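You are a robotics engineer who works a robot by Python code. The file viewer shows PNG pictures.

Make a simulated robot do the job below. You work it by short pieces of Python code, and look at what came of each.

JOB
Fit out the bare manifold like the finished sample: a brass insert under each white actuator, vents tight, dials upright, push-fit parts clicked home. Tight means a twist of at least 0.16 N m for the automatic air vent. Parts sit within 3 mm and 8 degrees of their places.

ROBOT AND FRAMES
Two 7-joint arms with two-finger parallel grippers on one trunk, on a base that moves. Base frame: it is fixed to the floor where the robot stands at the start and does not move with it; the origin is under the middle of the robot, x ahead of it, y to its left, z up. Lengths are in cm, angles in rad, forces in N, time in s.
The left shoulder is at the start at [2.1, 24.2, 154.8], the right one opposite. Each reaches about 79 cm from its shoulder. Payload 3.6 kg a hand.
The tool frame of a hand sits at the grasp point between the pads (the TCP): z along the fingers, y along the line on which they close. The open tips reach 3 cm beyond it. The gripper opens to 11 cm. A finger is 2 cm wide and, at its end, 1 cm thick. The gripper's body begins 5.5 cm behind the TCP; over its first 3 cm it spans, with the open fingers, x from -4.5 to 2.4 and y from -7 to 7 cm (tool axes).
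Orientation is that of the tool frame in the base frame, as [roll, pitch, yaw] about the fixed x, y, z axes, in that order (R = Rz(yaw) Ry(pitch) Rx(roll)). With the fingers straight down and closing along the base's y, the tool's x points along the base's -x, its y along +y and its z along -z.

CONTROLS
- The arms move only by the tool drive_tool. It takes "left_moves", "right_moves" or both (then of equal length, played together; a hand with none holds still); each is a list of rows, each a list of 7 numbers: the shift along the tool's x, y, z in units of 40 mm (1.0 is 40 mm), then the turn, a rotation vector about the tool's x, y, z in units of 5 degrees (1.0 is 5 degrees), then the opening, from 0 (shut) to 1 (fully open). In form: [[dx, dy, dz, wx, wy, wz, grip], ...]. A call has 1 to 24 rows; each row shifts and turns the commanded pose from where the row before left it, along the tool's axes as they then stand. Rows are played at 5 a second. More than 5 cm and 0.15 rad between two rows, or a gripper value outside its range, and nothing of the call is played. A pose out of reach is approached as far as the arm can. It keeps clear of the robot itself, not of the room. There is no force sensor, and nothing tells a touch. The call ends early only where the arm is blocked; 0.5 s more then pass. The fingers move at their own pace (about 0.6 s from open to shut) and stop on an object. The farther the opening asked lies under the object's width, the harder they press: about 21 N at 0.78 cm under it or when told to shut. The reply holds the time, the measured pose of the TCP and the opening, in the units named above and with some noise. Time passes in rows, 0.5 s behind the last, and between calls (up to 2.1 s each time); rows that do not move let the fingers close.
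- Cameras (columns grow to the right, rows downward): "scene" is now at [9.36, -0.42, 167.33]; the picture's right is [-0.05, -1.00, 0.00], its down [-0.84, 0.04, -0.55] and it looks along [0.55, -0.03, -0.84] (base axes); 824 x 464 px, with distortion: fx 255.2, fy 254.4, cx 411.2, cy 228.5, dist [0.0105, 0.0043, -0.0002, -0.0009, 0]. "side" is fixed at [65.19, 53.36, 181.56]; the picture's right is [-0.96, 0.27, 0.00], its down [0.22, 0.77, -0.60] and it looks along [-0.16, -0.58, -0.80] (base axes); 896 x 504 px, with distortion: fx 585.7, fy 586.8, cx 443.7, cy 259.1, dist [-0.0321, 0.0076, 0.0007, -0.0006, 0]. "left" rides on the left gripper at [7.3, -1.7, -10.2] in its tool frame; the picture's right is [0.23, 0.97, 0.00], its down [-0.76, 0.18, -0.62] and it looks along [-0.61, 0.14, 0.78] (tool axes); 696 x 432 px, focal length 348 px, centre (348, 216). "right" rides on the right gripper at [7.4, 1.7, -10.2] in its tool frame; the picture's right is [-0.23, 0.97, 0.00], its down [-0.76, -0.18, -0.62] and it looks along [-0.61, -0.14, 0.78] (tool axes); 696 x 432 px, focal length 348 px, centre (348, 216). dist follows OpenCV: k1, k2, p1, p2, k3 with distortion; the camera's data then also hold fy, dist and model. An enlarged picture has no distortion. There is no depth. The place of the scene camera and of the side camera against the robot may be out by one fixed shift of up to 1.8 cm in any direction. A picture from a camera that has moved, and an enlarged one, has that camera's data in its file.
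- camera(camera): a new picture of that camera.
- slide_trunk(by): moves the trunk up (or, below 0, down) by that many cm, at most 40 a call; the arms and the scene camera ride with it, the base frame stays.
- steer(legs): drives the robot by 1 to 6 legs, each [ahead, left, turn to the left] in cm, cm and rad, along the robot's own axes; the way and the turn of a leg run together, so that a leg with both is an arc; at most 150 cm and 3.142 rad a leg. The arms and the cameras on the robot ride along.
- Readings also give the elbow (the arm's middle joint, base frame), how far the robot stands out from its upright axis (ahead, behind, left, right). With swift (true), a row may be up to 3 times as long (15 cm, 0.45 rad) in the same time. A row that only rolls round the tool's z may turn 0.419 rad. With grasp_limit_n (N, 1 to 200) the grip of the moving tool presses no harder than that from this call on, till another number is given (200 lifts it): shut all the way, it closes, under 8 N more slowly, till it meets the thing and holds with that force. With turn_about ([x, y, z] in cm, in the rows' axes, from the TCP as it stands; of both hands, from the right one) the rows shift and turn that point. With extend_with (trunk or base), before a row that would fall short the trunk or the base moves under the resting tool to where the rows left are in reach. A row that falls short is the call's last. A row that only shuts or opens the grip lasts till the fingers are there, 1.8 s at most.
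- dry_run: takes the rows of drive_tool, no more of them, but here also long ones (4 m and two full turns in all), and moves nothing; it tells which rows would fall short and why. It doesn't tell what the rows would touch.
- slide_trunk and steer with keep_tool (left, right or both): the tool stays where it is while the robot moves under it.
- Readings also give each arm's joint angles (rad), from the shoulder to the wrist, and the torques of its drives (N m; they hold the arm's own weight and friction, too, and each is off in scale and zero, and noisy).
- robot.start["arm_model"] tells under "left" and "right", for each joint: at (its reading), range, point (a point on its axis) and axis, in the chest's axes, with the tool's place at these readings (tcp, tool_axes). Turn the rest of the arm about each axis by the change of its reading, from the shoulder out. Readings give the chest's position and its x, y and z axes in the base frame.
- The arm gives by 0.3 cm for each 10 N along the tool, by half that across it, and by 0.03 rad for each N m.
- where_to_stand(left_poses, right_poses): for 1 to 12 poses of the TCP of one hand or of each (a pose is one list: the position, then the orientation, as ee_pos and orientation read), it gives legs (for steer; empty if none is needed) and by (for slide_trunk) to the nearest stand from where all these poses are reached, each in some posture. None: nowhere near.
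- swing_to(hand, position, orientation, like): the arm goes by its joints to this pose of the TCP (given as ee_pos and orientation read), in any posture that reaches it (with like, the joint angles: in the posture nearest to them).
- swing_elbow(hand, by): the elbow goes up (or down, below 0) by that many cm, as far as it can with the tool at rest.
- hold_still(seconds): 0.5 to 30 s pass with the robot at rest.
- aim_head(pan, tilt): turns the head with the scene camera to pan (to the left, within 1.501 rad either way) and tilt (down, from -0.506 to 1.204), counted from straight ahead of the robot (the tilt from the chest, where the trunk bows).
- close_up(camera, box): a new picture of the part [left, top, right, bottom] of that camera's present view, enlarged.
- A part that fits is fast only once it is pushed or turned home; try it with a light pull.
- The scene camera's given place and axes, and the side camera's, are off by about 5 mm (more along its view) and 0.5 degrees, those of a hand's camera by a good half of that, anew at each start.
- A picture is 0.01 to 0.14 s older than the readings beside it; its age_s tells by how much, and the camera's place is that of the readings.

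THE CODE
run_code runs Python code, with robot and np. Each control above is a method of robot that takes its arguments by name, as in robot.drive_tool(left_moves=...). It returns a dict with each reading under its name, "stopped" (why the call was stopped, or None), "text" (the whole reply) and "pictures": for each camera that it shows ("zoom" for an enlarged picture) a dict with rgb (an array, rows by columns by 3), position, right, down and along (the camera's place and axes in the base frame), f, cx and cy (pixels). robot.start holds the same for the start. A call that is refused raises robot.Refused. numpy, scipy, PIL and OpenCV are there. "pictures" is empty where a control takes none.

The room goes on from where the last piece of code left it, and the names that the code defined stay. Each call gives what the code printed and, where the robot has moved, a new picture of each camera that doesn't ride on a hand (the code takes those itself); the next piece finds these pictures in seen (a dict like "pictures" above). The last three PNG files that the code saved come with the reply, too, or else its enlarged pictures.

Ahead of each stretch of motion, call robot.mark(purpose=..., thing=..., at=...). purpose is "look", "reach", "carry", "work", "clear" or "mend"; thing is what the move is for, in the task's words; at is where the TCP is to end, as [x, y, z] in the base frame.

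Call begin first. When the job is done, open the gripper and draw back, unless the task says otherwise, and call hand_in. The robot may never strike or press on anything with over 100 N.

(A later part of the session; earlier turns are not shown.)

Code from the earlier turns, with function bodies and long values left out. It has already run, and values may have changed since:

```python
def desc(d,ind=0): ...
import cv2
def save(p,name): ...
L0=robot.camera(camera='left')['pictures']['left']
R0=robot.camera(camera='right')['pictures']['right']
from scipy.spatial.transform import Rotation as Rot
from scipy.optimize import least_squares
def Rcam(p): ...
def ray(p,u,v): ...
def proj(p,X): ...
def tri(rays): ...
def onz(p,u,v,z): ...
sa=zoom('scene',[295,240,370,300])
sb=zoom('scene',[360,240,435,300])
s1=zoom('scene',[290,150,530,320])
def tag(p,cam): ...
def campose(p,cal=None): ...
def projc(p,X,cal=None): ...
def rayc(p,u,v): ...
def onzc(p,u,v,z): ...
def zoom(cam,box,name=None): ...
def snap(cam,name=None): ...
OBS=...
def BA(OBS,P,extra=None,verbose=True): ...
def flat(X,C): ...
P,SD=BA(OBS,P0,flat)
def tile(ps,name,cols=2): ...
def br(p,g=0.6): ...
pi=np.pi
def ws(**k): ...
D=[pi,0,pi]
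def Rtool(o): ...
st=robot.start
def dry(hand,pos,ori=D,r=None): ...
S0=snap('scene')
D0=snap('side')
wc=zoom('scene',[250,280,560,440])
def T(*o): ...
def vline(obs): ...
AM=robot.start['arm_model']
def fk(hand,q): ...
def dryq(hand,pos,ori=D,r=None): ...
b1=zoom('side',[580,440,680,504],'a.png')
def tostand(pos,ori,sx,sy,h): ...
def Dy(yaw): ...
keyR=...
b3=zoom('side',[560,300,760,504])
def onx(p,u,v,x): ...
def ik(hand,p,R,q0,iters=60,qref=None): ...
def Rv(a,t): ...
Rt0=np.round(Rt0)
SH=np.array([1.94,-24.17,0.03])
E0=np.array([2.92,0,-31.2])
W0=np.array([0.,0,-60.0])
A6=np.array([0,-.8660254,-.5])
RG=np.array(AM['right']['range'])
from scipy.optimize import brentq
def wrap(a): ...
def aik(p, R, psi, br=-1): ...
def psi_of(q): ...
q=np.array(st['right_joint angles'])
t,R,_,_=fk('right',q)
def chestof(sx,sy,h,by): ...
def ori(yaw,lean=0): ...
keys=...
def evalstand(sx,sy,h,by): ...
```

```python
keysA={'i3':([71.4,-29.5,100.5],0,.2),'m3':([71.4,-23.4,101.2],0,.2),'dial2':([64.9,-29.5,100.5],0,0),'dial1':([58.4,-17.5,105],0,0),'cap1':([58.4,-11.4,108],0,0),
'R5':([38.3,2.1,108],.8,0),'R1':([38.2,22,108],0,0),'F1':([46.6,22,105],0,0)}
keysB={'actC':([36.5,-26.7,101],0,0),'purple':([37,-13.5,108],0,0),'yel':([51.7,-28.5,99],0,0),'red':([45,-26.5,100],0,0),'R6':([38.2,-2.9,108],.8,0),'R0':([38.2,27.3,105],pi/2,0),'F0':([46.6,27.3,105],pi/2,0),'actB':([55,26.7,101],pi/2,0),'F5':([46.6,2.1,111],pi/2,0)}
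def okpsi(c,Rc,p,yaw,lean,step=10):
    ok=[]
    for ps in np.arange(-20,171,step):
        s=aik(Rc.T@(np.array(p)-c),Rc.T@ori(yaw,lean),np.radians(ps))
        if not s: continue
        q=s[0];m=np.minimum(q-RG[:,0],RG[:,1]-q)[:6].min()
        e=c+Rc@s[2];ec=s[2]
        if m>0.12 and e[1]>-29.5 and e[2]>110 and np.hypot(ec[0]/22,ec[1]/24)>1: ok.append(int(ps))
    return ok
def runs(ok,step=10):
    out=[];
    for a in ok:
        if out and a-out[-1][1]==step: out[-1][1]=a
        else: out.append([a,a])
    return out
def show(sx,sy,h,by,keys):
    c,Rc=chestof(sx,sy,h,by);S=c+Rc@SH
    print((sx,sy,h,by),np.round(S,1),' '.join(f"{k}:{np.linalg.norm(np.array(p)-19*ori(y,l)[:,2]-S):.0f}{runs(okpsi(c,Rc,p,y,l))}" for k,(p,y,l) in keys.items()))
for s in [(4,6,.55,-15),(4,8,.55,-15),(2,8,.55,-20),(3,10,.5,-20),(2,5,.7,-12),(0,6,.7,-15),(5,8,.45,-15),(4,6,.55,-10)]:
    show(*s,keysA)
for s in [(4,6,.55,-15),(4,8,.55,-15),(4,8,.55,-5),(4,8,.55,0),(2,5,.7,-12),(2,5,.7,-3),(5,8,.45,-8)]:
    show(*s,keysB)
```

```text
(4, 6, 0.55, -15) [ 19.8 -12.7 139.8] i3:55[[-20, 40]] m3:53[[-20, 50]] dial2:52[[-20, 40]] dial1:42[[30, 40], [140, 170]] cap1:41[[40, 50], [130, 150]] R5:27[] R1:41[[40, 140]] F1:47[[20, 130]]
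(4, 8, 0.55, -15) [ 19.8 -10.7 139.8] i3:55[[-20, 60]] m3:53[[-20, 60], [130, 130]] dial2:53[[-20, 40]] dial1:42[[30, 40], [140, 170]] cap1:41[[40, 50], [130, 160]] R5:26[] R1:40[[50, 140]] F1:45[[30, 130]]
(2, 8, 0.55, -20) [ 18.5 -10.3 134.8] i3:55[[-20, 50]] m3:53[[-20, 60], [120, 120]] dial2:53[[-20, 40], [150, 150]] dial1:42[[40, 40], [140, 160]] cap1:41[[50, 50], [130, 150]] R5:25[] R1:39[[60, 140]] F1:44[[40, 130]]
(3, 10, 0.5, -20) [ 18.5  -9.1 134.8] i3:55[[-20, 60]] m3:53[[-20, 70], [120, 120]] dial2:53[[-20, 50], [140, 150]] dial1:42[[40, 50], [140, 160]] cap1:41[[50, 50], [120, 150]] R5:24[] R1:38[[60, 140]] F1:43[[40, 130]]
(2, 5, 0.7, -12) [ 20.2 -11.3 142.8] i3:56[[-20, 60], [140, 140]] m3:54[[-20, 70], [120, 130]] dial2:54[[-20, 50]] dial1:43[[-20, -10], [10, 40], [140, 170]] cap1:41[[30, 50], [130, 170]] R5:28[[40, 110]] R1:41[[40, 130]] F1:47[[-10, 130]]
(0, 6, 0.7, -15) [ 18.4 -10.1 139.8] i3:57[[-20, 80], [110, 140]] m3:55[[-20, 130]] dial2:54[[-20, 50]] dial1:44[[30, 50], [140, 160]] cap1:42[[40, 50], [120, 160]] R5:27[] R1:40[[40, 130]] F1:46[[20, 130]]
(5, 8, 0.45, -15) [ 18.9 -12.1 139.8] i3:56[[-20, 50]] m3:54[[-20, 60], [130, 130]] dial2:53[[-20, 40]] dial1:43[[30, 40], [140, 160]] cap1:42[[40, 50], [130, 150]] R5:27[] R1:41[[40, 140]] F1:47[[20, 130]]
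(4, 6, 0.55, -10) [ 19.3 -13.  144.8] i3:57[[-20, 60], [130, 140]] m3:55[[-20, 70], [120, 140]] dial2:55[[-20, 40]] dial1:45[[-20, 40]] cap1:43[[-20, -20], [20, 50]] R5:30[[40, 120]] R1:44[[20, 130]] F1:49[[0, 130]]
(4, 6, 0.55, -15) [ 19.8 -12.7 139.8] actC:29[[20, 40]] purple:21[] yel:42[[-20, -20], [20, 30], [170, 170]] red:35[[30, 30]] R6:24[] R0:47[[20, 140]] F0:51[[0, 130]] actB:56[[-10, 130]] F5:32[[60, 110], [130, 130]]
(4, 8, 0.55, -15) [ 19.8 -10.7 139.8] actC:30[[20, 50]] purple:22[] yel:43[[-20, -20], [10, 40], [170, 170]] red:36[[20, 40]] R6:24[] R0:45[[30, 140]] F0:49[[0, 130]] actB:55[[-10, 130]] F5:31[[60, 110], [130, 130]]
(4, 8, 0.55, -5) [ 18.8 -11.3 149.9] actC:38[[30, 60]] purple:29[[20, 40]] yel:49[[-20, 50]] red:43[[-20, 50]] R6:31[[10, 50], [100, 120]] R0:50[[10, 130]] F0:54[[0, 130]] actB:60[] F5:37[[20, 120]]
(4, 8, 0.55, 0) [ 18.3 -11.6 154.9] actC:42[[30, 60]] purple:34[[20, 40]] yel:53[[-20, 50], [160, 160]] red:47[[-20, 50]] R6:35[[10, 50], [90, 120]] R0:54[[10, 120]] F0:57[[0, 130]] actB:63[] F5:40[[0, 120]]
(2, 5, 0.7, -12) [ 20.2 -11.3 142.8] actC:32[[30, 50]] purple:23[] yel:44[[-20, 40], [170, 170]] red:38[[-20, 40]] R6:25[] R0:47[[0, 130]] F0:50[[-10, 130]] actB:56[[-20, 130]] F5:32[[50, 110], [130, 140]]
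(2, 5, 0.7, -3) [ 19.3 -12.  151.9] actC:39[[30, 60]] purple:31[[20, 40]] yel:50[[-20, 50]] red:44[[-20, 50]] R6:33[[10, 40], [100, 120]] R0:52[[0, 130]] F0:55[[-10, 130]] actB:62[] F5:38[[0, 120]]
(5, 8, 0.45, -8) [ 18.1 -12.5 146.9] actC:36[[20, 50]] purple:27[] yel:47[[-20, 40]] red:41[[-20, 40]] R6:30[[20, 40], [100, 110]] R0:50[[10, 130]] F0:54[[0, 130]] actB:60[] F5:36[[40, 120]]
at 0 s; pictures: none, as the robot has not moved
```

```python
from scipy import ndimage as ndi
from scipy.optimize import minimize
FULL={'side':(896,504),'scene':(824,464),'left':(696,432),'right':(696,432)}
def projfull(p,X):
    o,R=campose(p); c=(np.asarray(X,float)-o)@R
    x,y=c[0]/c[2],c[1]/c[2]
    if 'dist' in p:
        k1,k2,p1,p2,k3=p['dist'];r2=x*x+y*y;k=1+k1*r2+k2*r2*r2
        x,y=x*k+2*p1*x*y+p2*(r2+2*x*x),y*k+p1*(r2+2*y*y)+2*p2*x*y
    return np.array([p['f']*x+p['cx'],p.get('fy',p['f'])*y+p['cy']]),c[2]
def zoomat(full,X,mag=6,name=None):
    cam=full['cam'];(u,v),dep=projfull(full,X);W,H=FULL[cam]
    if dep<=0 or not(0<=u<W and 0<=v<H): return None
    w,h=W/mag,H/mag;l=min(max(u-w/2,0),W-w);t=min(max(v-h/2,0),H-h)
    return zoom(cam,[l,t,l+w,t+h],name)
def rect(p,X,half=2.0,res=0.0125):
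    n=int(round(2*half/res))+1;g=np.linspace(half,-half,n)
    XX,YY=np.meshgrid(X[0]+g,X[1]+g,indexing='ij')   # rows: -x, cols: -y
    uv=projc(p,np.c_[XX.ravel(),YY.ravel(),np.full(n*n,X[2])]).reshape(n,n,2).astype(np.float32)
    return cv2.remap(p['rgb'],uv[...,0]-PXO,uv[...,1]-PXO,cv2.INTER_CUBIC)
PXO=0.5
def fitc(p,X,radii,search=0.25,dr=0.06,half=None,res=0.0125,free_r=True):
    half=half or max(radii)+0.55;half=round(half/res)*res
    im=rect(p,X,half,res);n=im.shape[0];c0=(n-1)/2
    g=np.sqrt(im.astype(np.float32)/255.+.01)
    gs=ndi.gaussian_filter(g,(1.6,1.6,0));gy,gx=np.gradient(gs,axis=(0,1))
    th=np.linspace(0,2*pi,96,endpoint=False);cs,sn=np.cos(th),np.sin(th)
    def G(cx,cy,r):
        xs=(cx+r*cs).astype(np.float32);ys=(cy+r*sn).astype(np.float32)
        a=cv2.remap(gx,np.atleast_2d(xs),np.atleast_2d(ys),cv2.INTER_LINEAR);b=cv2.remap(gy,np.atleast_2d(xs),np.atleast_2d(ys),cv2.INTER_LINEAR)
        return np.linalg.norm(a*cs[None,:,None]+b*sn[None,:,None],axis=2)
    s=int(search/res);best=(-1,0,0)
    rr=np.array(radii)[:,None]/res
    for dx in range(-s,s+1,2):
        for dy in range(-s,s+1,2):
            v=np.sqrt(G(c0+dx,c0+dy,rr)).mean()
            if v>best[0]: best=(v,dx,dy)
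    cx,cy=c0+best[1],c0+best[2];rs=list(rr[:,0])
    for it in range(3):
        pts=[]
        for k,r in enumerate(rs):
            off=np.arange(-dr/res,dr/res+.01,.25);M=G(cx,cy,(r+off)[:,None]);j=M.argmax(0);m=M.max(0)
            for a in range(len(th)):
                if 0<j[a]<len(off)-1 and m[a]>0.004: pts.append((k,cx+(r+off[j[a]])*cs[a],cy+(r+off[j[a]])*sn[a],min(m[a],0.02)/0.02))
        pts=np.array(pts)
        if len(pts)<20: return None
        k=pts[:,0].astype(int)
        f=lambda x:np.r_[(np.hypot(pts[:,1]-x[0],pts[:,2]-x[1])-x[2:][k])*np.sqrt(pts[:,3]),(x[2:]-rr[:,0])*(0.05 if free_r else 10)]
        so=least_squares(f,np.r_[cx,cy,rs],loss='cauchy',f_scale=0.8);cx,cy=so.x[:2];rs=list(so.x[2:])
    inl=(np.abs(so.fun[:len(pts)])<1.2).sum()/(len(th)*len(radii))
    Xc=np.array([X[0]-(cy-c0)*res,X[1]-(cx-c0)*res,X[2]])
    ov=im.copy()
    for r in rs:
        for a in th[::2]: cv2.circle(ov,(int(round(cx+r*np.cos(a))),int(round(cy+r*np.sin(a)))),0,(0,255,255),-1)
    cv2.drawMarker(ov,(int(round(cx)),int(round(cy))),(0,255,255),cv2.MARKER_CROSS,7)
    return dict(X=Xc,r=np.array(rs)*res,inl=inl,uv=projc(p,Xc)[0],ov=ov)
P['F3']=(P['F2']+P['F4'])/2;P['R2']=(P['R1']+P['R3'])/2;P['i1']=P['i2']+[0,6,0]
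SOCK=[b+str(i) for b in 'FR' for i in range(1,6)]
AOBS=[];ovs=[]
for full in (D0,S0,L0):
    for k in SOCK:
        z=zoomat(full,P[k])
        if z is None: continue
        f=fitc(z,P[k],[0.72,1.2])
        if f: print(full['cam'],k,f['X']-P[k],f['r'],round(f['inl'],2));ovs.append(f['ov']);AOBS.append((k,z,*f['uv'],1.0))
tile(ovs,'a.png',5)
```

```text
side F1 [0.008 0.05  0.   ] [0.736 1.181] 0.86
side F2 [0.008 0.123 0.   ] [0.734 1.185] 0.86
side F3 [0.006 0.083 0.   ] [0.734 1.19 ] 0.9
side F4 [0.008 0.051 0.   ] [0.733 1.192] 0.96
side F5 [-0.006  0.061  0.   ] [0.731 1.194] 0.94
side R1 [-0.041  0.03   0.   ] [0.735 1.195] 0.94
side R2 [-0.033  0.022  0.   ] [0.734 1.194] 0.93
side R3 [-0.025  0.01   0.   ] [0.734 1.194] 0.91
side R4 [-0.008  0.038  0.   ] [0.734 1.195] 0.92
side R5 [-0.009  0.044  0.   ] [0.733 1.194] 0.94
scene F1 [-0.176 -0.01   0.   ] [0.734 1.208] 0.72
scene F2 [-0.194  0.059  0.   ] [0.73  1.208] 0.73
scene F3 [-0.204  0.015  0.   ] [0.731 1.202] 0.78
scene F4 [-0.224 -0.032  0.   ] [0.728 1.206] 0.79
scene F5 [-0.251 -0.042  0.   ] [0.728 1.207] 0.84
scene R1 [-0.195  0.039  0.   ] [0.728 1.205] 0.86
scene R2 [-0.206  0.017  0.   ] [0.73  1.204] 0.86
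scene R3 [-0.235 -0.008  0.   ] [0.729 1.206] 0.9
scene R4 [-0.22  -0.008  0.   ] [0.728 1.207] 0.95
scene R5 [-0.252 -0.015  0.   ] [0.727 1.207] 0.9
left F1 [0.006 0.009 0.   ] [0.732 1.195] 0.85
left F2 [-0.004  0.083  0.   ] [0.732 1.195] 0.84
left F3 [-0.019  0.042  0.   ] [0.731 1.195] 0.82
left F4 [-0.034  0.001  0.   ] [0.731 1.195] 0.76
left F5 [-0.068  0.002  0.   ] [0.731 1.194] 0.74
at 0 s; pictures: a.png
```

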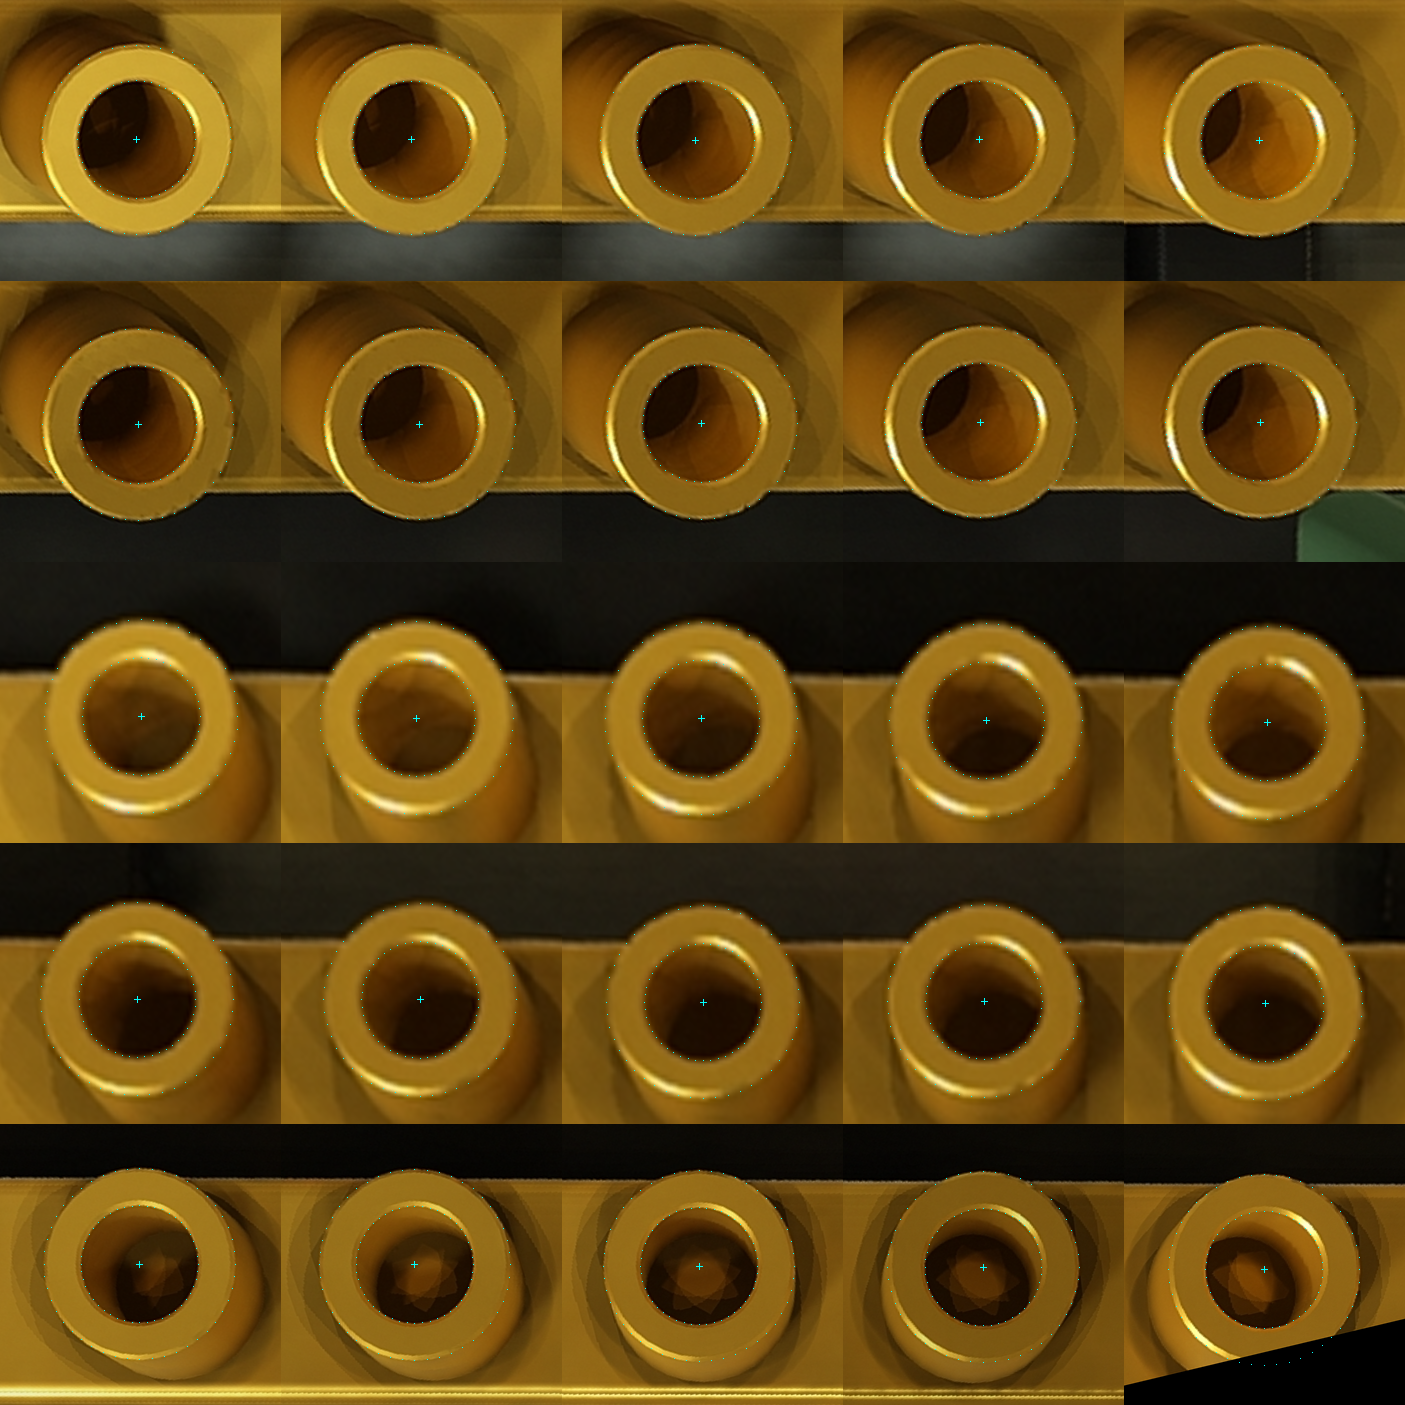

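```python
for p in (sa,sb,s1,zoomat(S0,P['F3']),zoomat(S0,P['F3'],3),zoom('scene',[330,230,467.33,307.33])):
    f=fitc(p,P['F3'],[0.72,1.2]);print(p['rgb'].shape,p['f'],p['cx'],p['cy'],p['position'],p['along'],f['X']-P['F3'],f['uv'])
print(S0['position'],S0['along'])
```

```text
(460, 824, 3) 1952.0 1011.9 -88.1 [  9.36  -0.42 167.33] [ 0.545 -0.028 -0.838] [-0.207  0.011  0.   ] [665.405  98.303]
(460, 824, 3) 1949.4 516.3 -87.9 [  9.36  -0.42 167.33] [ 0.545 -0.028 -0.838] [-0.199  0.019  0.   ] [170.072  98.092]
(460, 824, 3) 689.1 414.8 212.2 [  9.36  -0.42 167.33] [ 0.545 -0.028 -0.838] [-0.223  0.028  0.   ] [292.319 278.142]
(460, 824, 3) 1512.8 678.8 88.8 [  9.36  -0.42 167.33] [ 0.545 -0.028 -0.838] [-0.204  0.015  0.   ] [410.187 233.216]
(460, 824, 3) 758.4 544.3 159.4 [  9.36  -0.42 167.33] [ 0.545 -0.028 -0.838] [-0.216  0.028  0.   ] [409.5   231.909]
(460, 824, 3) 1514.4 485.8 -8.8 [  9.36  -0.42 167.33] [ 0.545 -0.028 -0.838] [-0.205  0.02   0.   ] [216.8   135.782]
[  9.36  -0.42 167.33] [ 0.545 -0.028 -0.838]
at 0 s; pictures: 132_zoom.png, 133_zoom.png, 134_zoom.png
```

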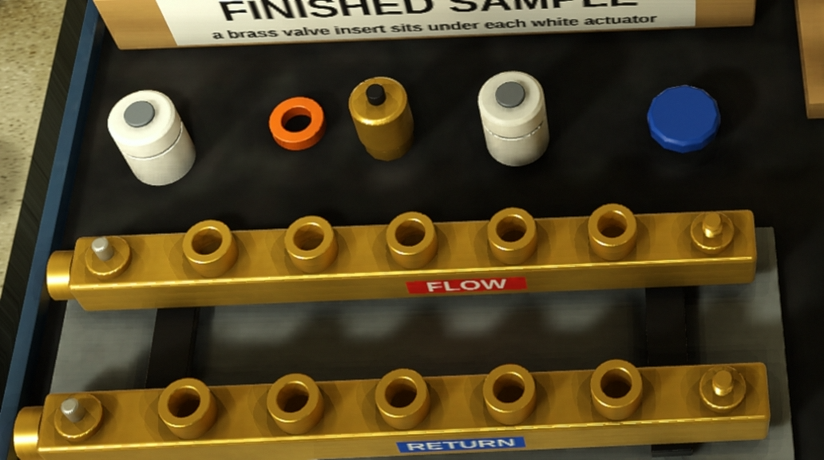

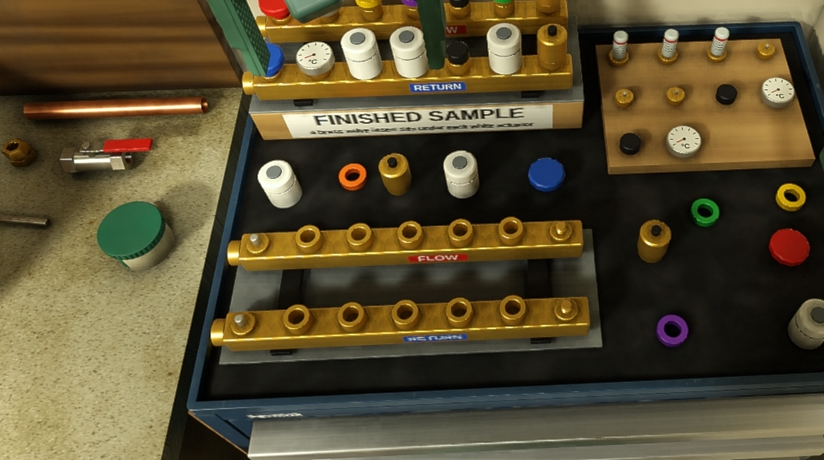

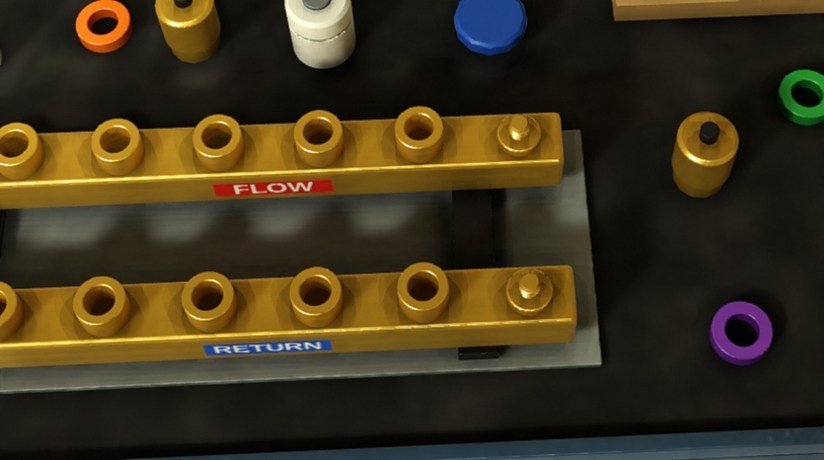

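```python
# part model: list of [r,z0,z1,fillet]
MOD={'ring':[[1.4,0,1.0,.08]],'act':[[1.55,0,4.55,.2]],'vent':[[1.4,1.0,4.2,.2],[.45,4.2,4.95,.08]],'knob':[[1.83,1.2,2.25,.2]],'dial':[[1.7,0,1.3,.1]],'cap':[[1.15,0,1.37,.15]],'ins':[[.95,0,.95,.1]],'meter':[[1.1,0,.65,.1],[.68,.65,4.42,.2]],
 'spin':[[1.0,-.4,0,.08],[.4,0,1.2,.1]]}
def contour(model,X,o,Rm=np.eye(3),keep=None,n=40):
    # silhouette points (3D) and outward normals for a camera at o
    ol=Rm.T@(o-X);az=np.arctan2(ol[1],ol[0]);dh=np.hypot(ol[0],ol[1]);pts=[];ns=[];ids=[]
    for ci,(r,z0,z1,f) in enumerate(model):
        a0=np.arccos(min(r/dh,.99))
        for ph,zc,sg in ((np.linspace(a0+.05,2*pi-a0-.05,n),z1-f,1),(np.linspace(-a0+.05,a0-.05,n),z0+f,-1)):
            e=np.c_[np.cos(ph+az),np.sin(ph+az),0*ph];c=e*(r-f)+[0,0,zc];v=ol-c
            al=np.arctan2(-(v*e).sum(1),v[:,2]);nn=e*np.cos(al)[:,None]+np.array([0,0,1])*np.sin(al)[:,None]
            pts.append(c+f*nn);ns.append(nn);ids+= [ci]*n
        m=max(4,n//3)
        for s in (-1,1):
            e=np.array([np.cos(az+s*a0),np.sin(az+s*a0),0]);zz=np.linspace(z0+f,z1-f,m)
            pts.append(e*r+np.c_[0*zz,0*zz,zz]);ns.append(np.tile(e,(m,1)));ids+=[ci]*m
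    pts=np.vstack(pts);ns=np.vstack(ns);ids=np.array(ids)
    if keep is None:
        keep=np.ones(len(pts),bool);d=ol-pts;d/=np.linalg.norm(d,axis=1)[:,None]
        for t in np.arange(.0,7,.1):
            q=pts+d*t;rr=np.hypot(q[:,0],q[:,1])
            for ci,(r,z0,z1,f) in enumerate(model): keep&=~((ids!=ci)&(rr<r+.02)&(q[:,2]>z0+.02)&(q[:,2]<z1-.02))
    return pts[keep]@Rm.T+X,ns[keep]@Rm.T,keep
def grad(p):
    if '_g' not in p:
        g=ndi.gaussian_filter(np.sqrt(p['rgb'].astype(np.float32)/255+.005),(1.1,1.1,0));p['_g']=np.gradient(g,axis=(0,1))
    return p['_g']
def edges(p,pts,ns,rng):
    uv=projc(p,pts);n2=projc(p,pts+ns*.01)-uv;sc=np.linalg.norm(n2,axis=1)/.01;n2/=np.linalg.norm(n2,axis=1)[:,None]
    R=max(rng*np.median(sc),2.0);off=np.arange(-R,R+.01,.25)
    xs=(uv[:,0,None]+n2[:,0,None]*off-PXO).astype(np.float32);ys=(uv[:,1,None]+n2[:,1,None]*off-PXO).astype(np.float32)
    gy,gx=grad(p)
    M=np.linalg.norm(cv2.remap(gx,xs,ys,cv2.INTER_LINEAR)*n2[:,0,None,None]+cv2.remap(gy,xs,ys,cv2.INTER_LINEAR)*n2[:,1,None,None],axis=2)
    j=(M*(1-.35*(off/R)**2)).argmax(1);m=M[np.arange(len(j)),j]
    ok=(j>0)&(j<len(off)-1)&(m>.006)
    return uv+n2*off[j][:,None],n2,np.where(ok,np.sqrt(np.minimum(m,.03)/.03),0),sc
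def fitpart(pics,model,X,free='xyz',dims=(),rngs=(.3,.2,.12,.08,.05),Rm=np.eye(3),mask=None):
    X=np.array(X,float);model=[list(c) for c in model];fi=['xyz'.index(c) for c in free]
    def un(x):
        Y=X.copy();Y[fi]=x[:len(fi)];m=[list(c) for c in model]
        for k,(a,b) in enumerate(dims): m[a][b]=x[len(fi)+k]
        return Y,m
    x=np.r_[X[fi],[model[a][b] for a,b in dims]];x0=x.copy()
    for rng in rngs:
        Y,m=un(x);E=[]
        for p in pics:
            o=campose(p)[0];pts,ns,keep=contour(m,Y,o,Rm);e=list(edges(p,pts,ns,rng))
            if mask: e[2]=e[2]*mask(p,pts)
            E.append((o,keep,*e))
        def res(x):
            Y,m=un(x);out=[]
            for p,(o,keep,uv,n2,w,sc) in zip(pics,E):
                pts,_,_=contour(m,Y,o,Rm,keep);out.append(((projc(p,pts)-uv)*n2).sum(1)/sc*w)
            return np.concatenate(out+[(x-x0)*.01])
        so=least_squares(res,x,loss='cauchy',f_scale=rng/4);x=so.x
    Y,m=un(x);ovs=[];inl=[];k0=0
    for p,(o,keep,uv,n2,w,sc) in zip(pics,E):
        r=so.fun[k0:k0+len(w)];k0+=len(w);inl.append(round(float(((np.abs(r)<.02)&(w>.3)).mean()),2))
        ovs.append(overlay(p,m,Y,Rm))
    return dict(X=Y,model=m,inl=inl,ov=ovs)
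def overlay(p,m,Y,Rm=np.eye(3),size=330,pad=1.25):
    pts,_,_=contour(m,Y,campose(p)[0],Rm);uv=projc(p,pts);c=(uv.max(0)+uv.min(0))/2;h=(uv.max(0)-uv.min(0)).max()/2*pad;s=size/2/h
    A=np.array([[s,0,size/2-s*(c[0]-PXO)],[0,s,size/2-s*(c[1]-PXO)]]);im=cv2.warpAffine(br(p,.75),A,(size,size),flags=cv2.INTER_CUBIC)
    for q in (uv-c)*s+size/2: cv2.circle(im,(int(round(q[0])),int(round(q[1]))),1,(0,255,255),-1)
    return im
# sockets into the adjustment, by the automatic fits only
OBS1=[o for o in OBS if o[0] not in SOCK and o[1]['cam']!='scene']+AOBS
ovs=[]
for k,rad in [('dial1',[.17]),('dial2',[.17]),('SdialR',[.17]),('actA',[.7]),('actB',[.7]),('SactR2',[.7]),('SactR3',[.7]),('SactR5',[.7]),('green',[.75,1.38]),('yellow',[.75,1.38]),('purple',[.75,1.38]),('orange',[.75,1.38])]:
    OBS1=[o for o in OBS1 if o[0]!=k]
    for full in (D0,S0,L0,R0):
        z=zoomat(full,P[k])
        if z is None: continue
        f=fitc(z,P[k],rad,search=.3,half=2.0)
        if f and f['inl']>.5: print(k,full['cam'],f['X']-P[k],f['r'],round(f['inl'],2));ovs.append(cv2.resize(f['ov'],(200,200),interpolation=cv2.INTER_AREA));AOBS.append((k,z,*f['uv'],1.0))
tile(ovs,'a.png',7)
```

```text
dial1 side [-0.033  0.012  0.   ] [0.175] 1.0
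dial1 scene [-0.045  0.016  0.   ] [0.147] 0.97
dial1 left [ 0.06  -0.022  0.   ] [0.175] 1.0
dial2 side [0.    0.025 0.   ] [0.171] 1.0
dial2 scene [-0.082 -0.071  0.   ] [0.141] 0.92
dial2 right [0.307 0.054 0.   ] [0.161] 1.0
SdialR side [0.026 0.006 0.   ] [0.177] 1.0
SdialR scene [-0.048  0.007  0.   ] [0.15] 1.0
SdialR left [0.15  0.061 0.   ] [0.174] 1.0
actA side [-0.115 -0.114  0.   ] [0.74] 0.64
actA scene [-0.027  0.049  0.   ] [0.733] 0.51
actA left [-0.016  0.058  0.   ] [0.802] 0.76
actB left [0.046 0.31  0.   ] [0.801] 0.68
SactR2 scene [0.037 0.018 0.   ] [0.725] 0.55
SactR2 left [0.212 0.078 0.   ] [0.738] 0.59
SactR3 side [ 0.008 -0.023  0.   ] [0.739] 0.52
SactR3 scene [-0.044  0.013  0.   ] [0.718] 0.51
SactR3 left [0.139 0.043 0.   ] [0.735] 0.67
SactR5 side [ 0.051 -0.045  0.   ] [0.735] 0.62
SactR5 left [ 0.14  -0.038  0.   ] [0.732] 0.65
yellow right [0.091 0.007 0.   ] [0.832 1.51 ] 0.95
purple scene [-0.133  0.053  0.   ] [0.834 1.514] 0.88
orange left [0.072 0.113 0.   ] [0.843 1.503] 0.94
at 0 s; pictures: a.png
```

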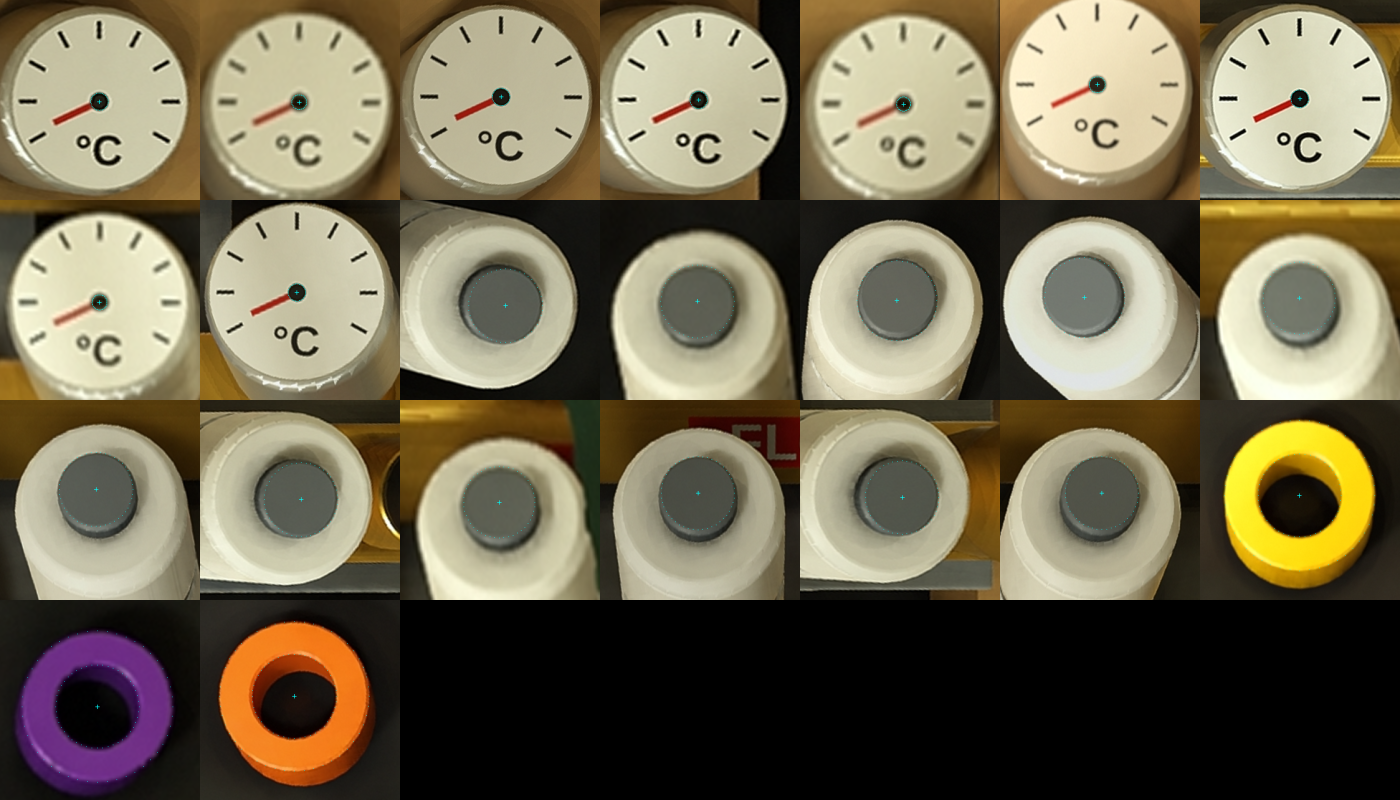

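```python
AOBS=[o for o in AOBS if o[0] in SOCK or 'dial' in o[0]]
for k in ('green','yellow','purple','orange'):
    for full in (D0,S0,L0,R0):
        z=zoomat(full,P[k])
        if z is None: continue
        f=fitc(z,P[k],[.835,1.505],search=.3)
        if f and f['inl']>.6: print(k,full['cam'],f['X']-P[k],f['r'],round(f['inl'],2));AOBS.append((k,z,*f['uv'],1.0))
P['SdialF']=P['SdialR']+[8.4,0,0]
for full in (D0,L0):
    z=zoomat(full,P['SdialF']);f=fitc(z,P['SdialF'],[.17],search=.4,half=2);print(f['X']-P['SdialF'],f['inl']);AOBS.append(('SdialF',z,*f['uv'],1.0))
def flat(X,C):
    out=[]
    for grp,s in ((SOCK,.005),(['orange','green','yellow','purple'],.02),(['dial1','dial2'],.02),(['SdialF','SdialR'],.01)):
        z=np.array([X[n][2] for n in grp if n in X])
        if len(z): out+=list((z-z.mean())/s)
    return np.array(out)
Pn,SD=BA(AOBS,P,flat)
for k in Pn: print(k,Pn[k],Pn[k]-P[k])
```

```text
green side [-0.008  0.153  0.   ] [0.841 1.499] 0.86
green scene [-0.198  0.044  0.   ] [0.832 1.514] 0.77
green right [0.061 0.077 0.   ] [0.838 1.505] 0.88
yellow side [0.015 0.112 0.   ] [0.839 1.501] 0.91
yellow scene [-0.183 -0.059  0.   ] [0.828 1.516] 0.66
yellow right [0.091 0.006 0.   ] [0.832 1.51 ] 0.97
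purple side [0.025 0.097 0.   ] [0.841 1.5  ] 0.87
purple scene [-0.133  0.053  0.   ] [0.834 1.514] 0.91
orange side [-0.016  0.058  0.   ] [0.845 1.496] 0.86
orange scene [-0.118  0.073  0.   ] [0.829 1.51 ] 0.72
orange left [0.072 0.112 0.   ] [0.842 1.503] 0.95
[0.03  0.014 0.   ] 1.0
[0.144 0.039 0.   ] 1.0
rms 0.11457653679315401 shift [1.185 0.772 0.561]
side [-0.963  0.539 -1.067] [-0.204  0.119 -0.031] sd [0.347 0.273 0.516] [0.101 0.179 0.154]
scene [-0.948 -1.428  0.079] [ 0.454 -0.13  -0.171] sd [0.278 0.313 0.313] [0.2   0.17  0.138]
left [-0.044  0.02   0.113] [-0.111  0.05  -0.258] sd [0.197 0.181 0.175] [0.153 0.141 0.138]
right [-0.043 -0.077 -0.125] [ 0.1   -0.061  0.135] sd [0.203 0.182 0.179] [0.2   0.216 0.182]
F1 [ 46.654  22.035 101.763] [ 0.05  -0.071 -0.024]
F2 [ 46.644  17.044 101.763] [ 0.039  0.002 -0.027]
F3 [ 46.637  12.054 101.763] [ 0.025 -0.04  -0.025]
F4 [ 46.63    7.064 101.763] [ 0.011 -0.082 -0.023]
F5 [ 46.623   2.073 101.763] [-0.022 -0.084 -0.022]
R1 [ 38.272  22.04  101.763] [ 0.014 -0.063 -0.02 ]
R2 [ 38.267  17.054 101.763] [ 0.006 -0.075 -0.02 ]
R3 [ 38.258  12.063 101.763] [-0.006 -0.092 -0.021]
R4 [ 38.246   7.078 101.763] [-0.002 -0.074 -0.024]
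R5 [ 38.242   2.085 101.763] [-0.021 -0.073 -0.021]
SdialF [ 73.086  21.988 108.013] [ 0.039 -0.082  0.147]
SdialR [ 64.709  22.003 108.014] [ 0.062 -0.067  0.148]
dial1 [ 58.359 -17.406  99.035] [-0.056  0.125  0.375]
dial2 [ 64.823 -29.364  99.034] [-0.079  0.142  0.38 ]
green [ 50.233 -18.746  97.061] [-0.043  0.105  0.183]
orange [56.642 19.542 97.066] [ 0.041 -0.013  0.186]
purple [ 37.166 -13.365  97.066] [0.045 0.1   0.187]
yellow [ 51.688 -28.45   97.07 ] [-0.029  0.078  0.19 ]
at 0 s; pictures: 181_zoom.png, 182_zoom.png, 183_zoom.png
```

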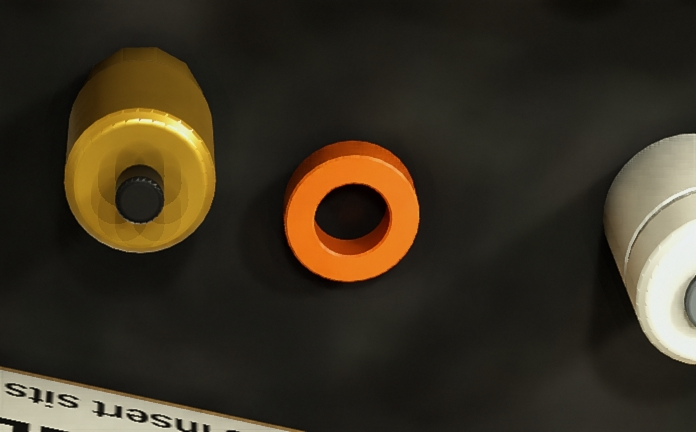

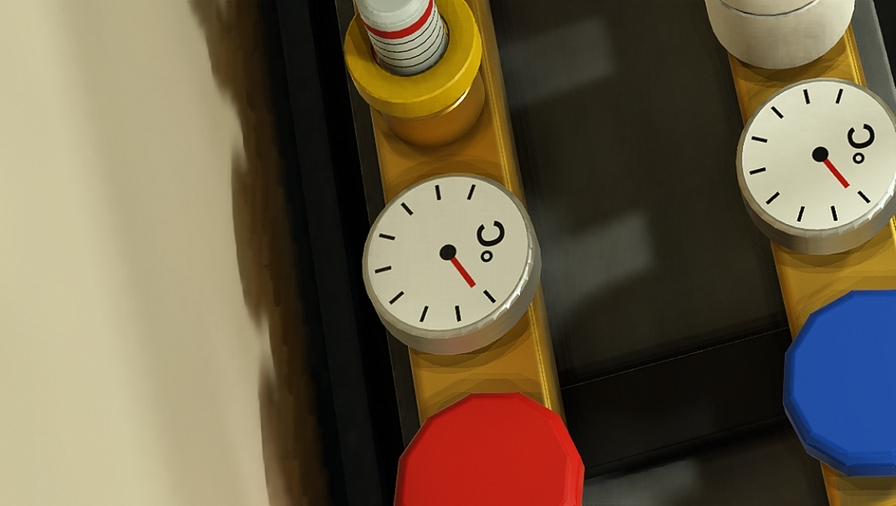

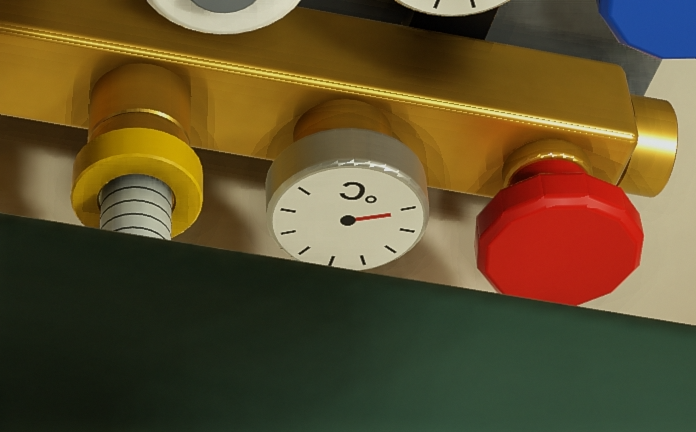

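```python
def flat(X,C):
    out=[]
    for grp,s in ((SOCK,.005),(['orange','green','yellow','purple'],.02),(['dial1','dial2'],.02),(['SdialF','SdialR'],.01)):
        z=np.array([X[n][2] for n in grp if n in X])
        if len(z): out+=list((z-z.mean())/s)
    for b in 'FR':
        if b+'1' in X and b+'5' in X: out.append((np.linalg.norm(X[b+'1']-X[b+'5'])-20)/.005)
    return np.array(out)
Pn,SD=BA(AOBS,{**P,**Pn},flat); P.update(Pn); print(P['F1'],P['R1'],P['green'],P['dial1'])
ZM=P['green'][2]-0.9
def views(X,fulls,mag=6): return [z for z in (zoomat(f,X,mag) for f in fulls) if z is not None]
RES={};ovs=[]
def meas(k,typ,X,fulls,dims=(),free='xyz',**kw):
    m=MOD[typ] if isinstance(typ,str) else typ
    v=views(np.array(X)+[0,0,m[-1][2]/2],fulls);f=fitpart(v,m,X,free,dims,**kw);RES[k]=f;ovs.extend(f['ov'])
    print(k,f['X'],np.round(f['model'],2).tolist(),f['inl']);return f
MOD['ring']=[[1.5,0,.9,.08]]
meas('yellow','ring',P['yellow']-[0,0,.9],(D0,S0,R0),[(0,0),(0,2)])
meas('actA','act',[55.3,7.35,ZM],(D0,S0,L0),[(0,0),(0,2)])
meas('ventB','vent',[46.1,-12.4,ZM],(D0,S0,R0),[(0,0),(0,1),(0,2)],free='xy')
meas('red','knob',[45.05,-26.4,ZM],(D0,S0,R0),[(0,0),(0,1),(0,2)],free='xy')
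meas('dial1','dial',P['dial1']-[0,0,1.4],(D0,S0,L0),[(0,0),(0,2)])
tile(ovs,'a.png',3)
```

```text
rms 0.11574341471308484 shift [1.193 0.813 0.601]
side [-0.981  0.582 -1.217] [-0.207  0.116 -0.032] sd [0.344 0.239 0.215] [0.099 0.177 0.154]
scene [-0.956 -1.429 -0.002] [ 0.446 -0.13  -0.175] sd [0.276 0.308 0.19 ] [0.197 0.169 0.138]
left [-0.016  0.03   0.111] [-0.115  0.053 -0.259] sd [0.178 0.178 0.175] [0.152 0.139 0.137]
right [-0.073 -0.078 -0.113] [ 0.1   -0.082  0.128] sd [0.183 0.182 0.173] [0.2   0.208 0.18 ]
[ 46.671  22.087 101.695] [ 38.273  22.095 101.695] [ 50.26  -18.773  96.983] [ 58.401 -17.43   98.96 ]
yellow [ 51.708 -28.492  96.14 ] [[1.5, 0.0, 0.92, 0.08]] [0.99, 0.89, 1.0]
actA [55.311  7.35  96.039] [[1.76, 0.0, 4.45, 0.2]] [1.0, 0.92, 1.0]
ventB [ 46.14  -12.476  96.083] [[1.56, 1.2, 4.16, 0.2], [0.45, 4.2, 4.95, 0.08]] [0.64, 0.61, 0.64]
red [ 45.063 -26.474  96.083] [[1.99, 1.35, 2.26, 0.2]] [0.83, 0.67, 0.74]
dial1 [ 58.408 -17.432  97.765] [[1.88, 0.0, 1.1, 0.1]] [0.91, 0.47, 0.82]
at 0 s; pictures: a.png
```

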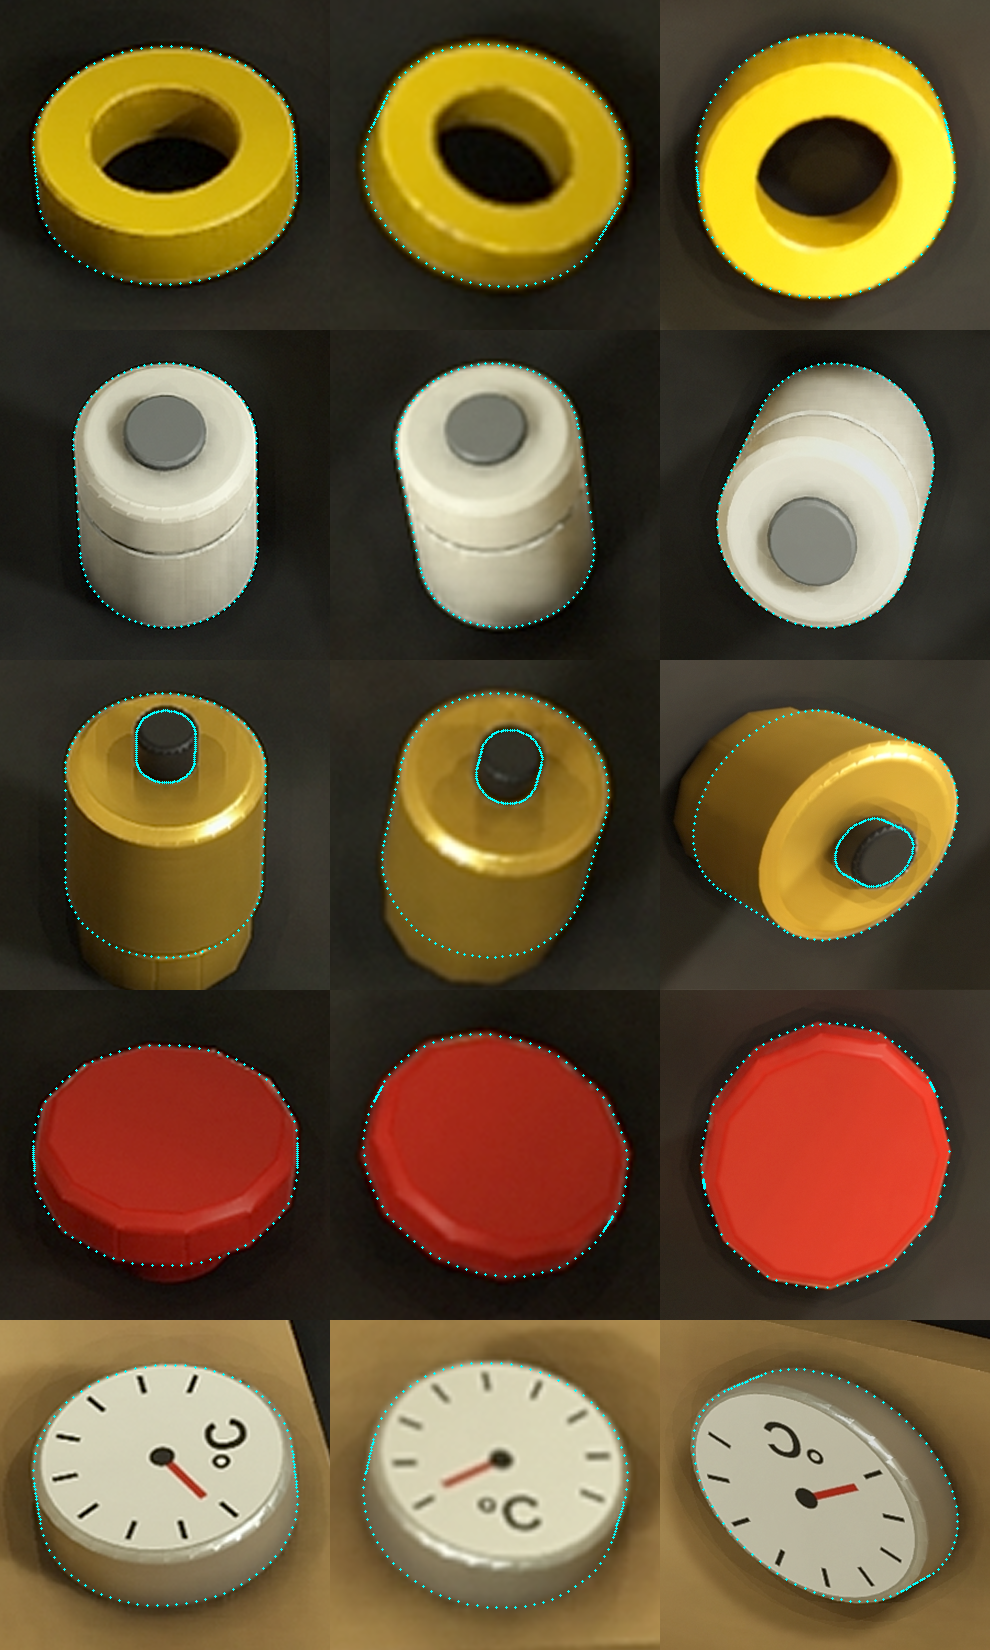

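```python
ZM=96.1
MOD.update(act=[[1.755,0,4.4,.2]],vent=[[1.555,1.2,4.15,.2],[1.38,0,1.2,.05]],knob=[[1.99,1.35,2.25,.2]],dial=[[1.88,0,1.15,.1]])
ovs=[]
meas('cap1',[[1.2,0,1.2,.15]],[58.4,-11.43,97.7],(D0,S0,L0),[(0,0),(0,2)])
meas('i2',[[1.05,0,.9,.1]],[64.9,-17.43,97.7],(D0,S0,L0,R0),[(0,0),(0,2)])
meas('m2',[[1.15,0,.6,.1],[.72,.6,4.2,.2]],[71.4,-17.43,97.7],(D0,S0,L0),[(0,0),(0,2),(1,0),(1,2)])
meas('F0',[[1.1,0,.4,.08],[.4,.4,1.7,.1]],[46.68,27.3,100.2],(D0,S0,L0),[(0,0),(0,2),(1,0),(1,2)])
meas('F6',[[1.1,0,.4,.08],[.45,.4,1.4,.1]],[46.65,-2.9,100.2],(D0,S0),[(0,0),(0,2),(1,0),(1,2)])
tile(ovs,'a.png',4)
```

```text
cap1 [ 58.403 -11.425  97.771] [[1.18, 0.0, 1.2, 0.15]] [0.94, 0.87, 0.93]
i2 [ 64.899 -17.434  97.736] [[1.04, 0.0, 1.1, 0.1]] [0.9, 0.66, 0.97, 0.96]
m2 [ 71.402 -17.447  97.997] [[1.19, 0.0, 0.55, 0.1], [0.8, 0.6, 4.06, 0.2]] [0.85, 0.69, 0.51]
F0 [ 46.684  27.278 100.576] [[1.08, 0.0, 0.22, 0.08], [0.4, 0.4, 1.33, 0.1]] [0.74, 0.72, 0.75]
F6 [ 46.635  -2.905 100.6  ] [[1.09, 0.0, 0.2, 0.08], [0.49, 0.4, 1.09, 0.1]] [0.79, 0.59]
at 0 s; pictures: a.png
```

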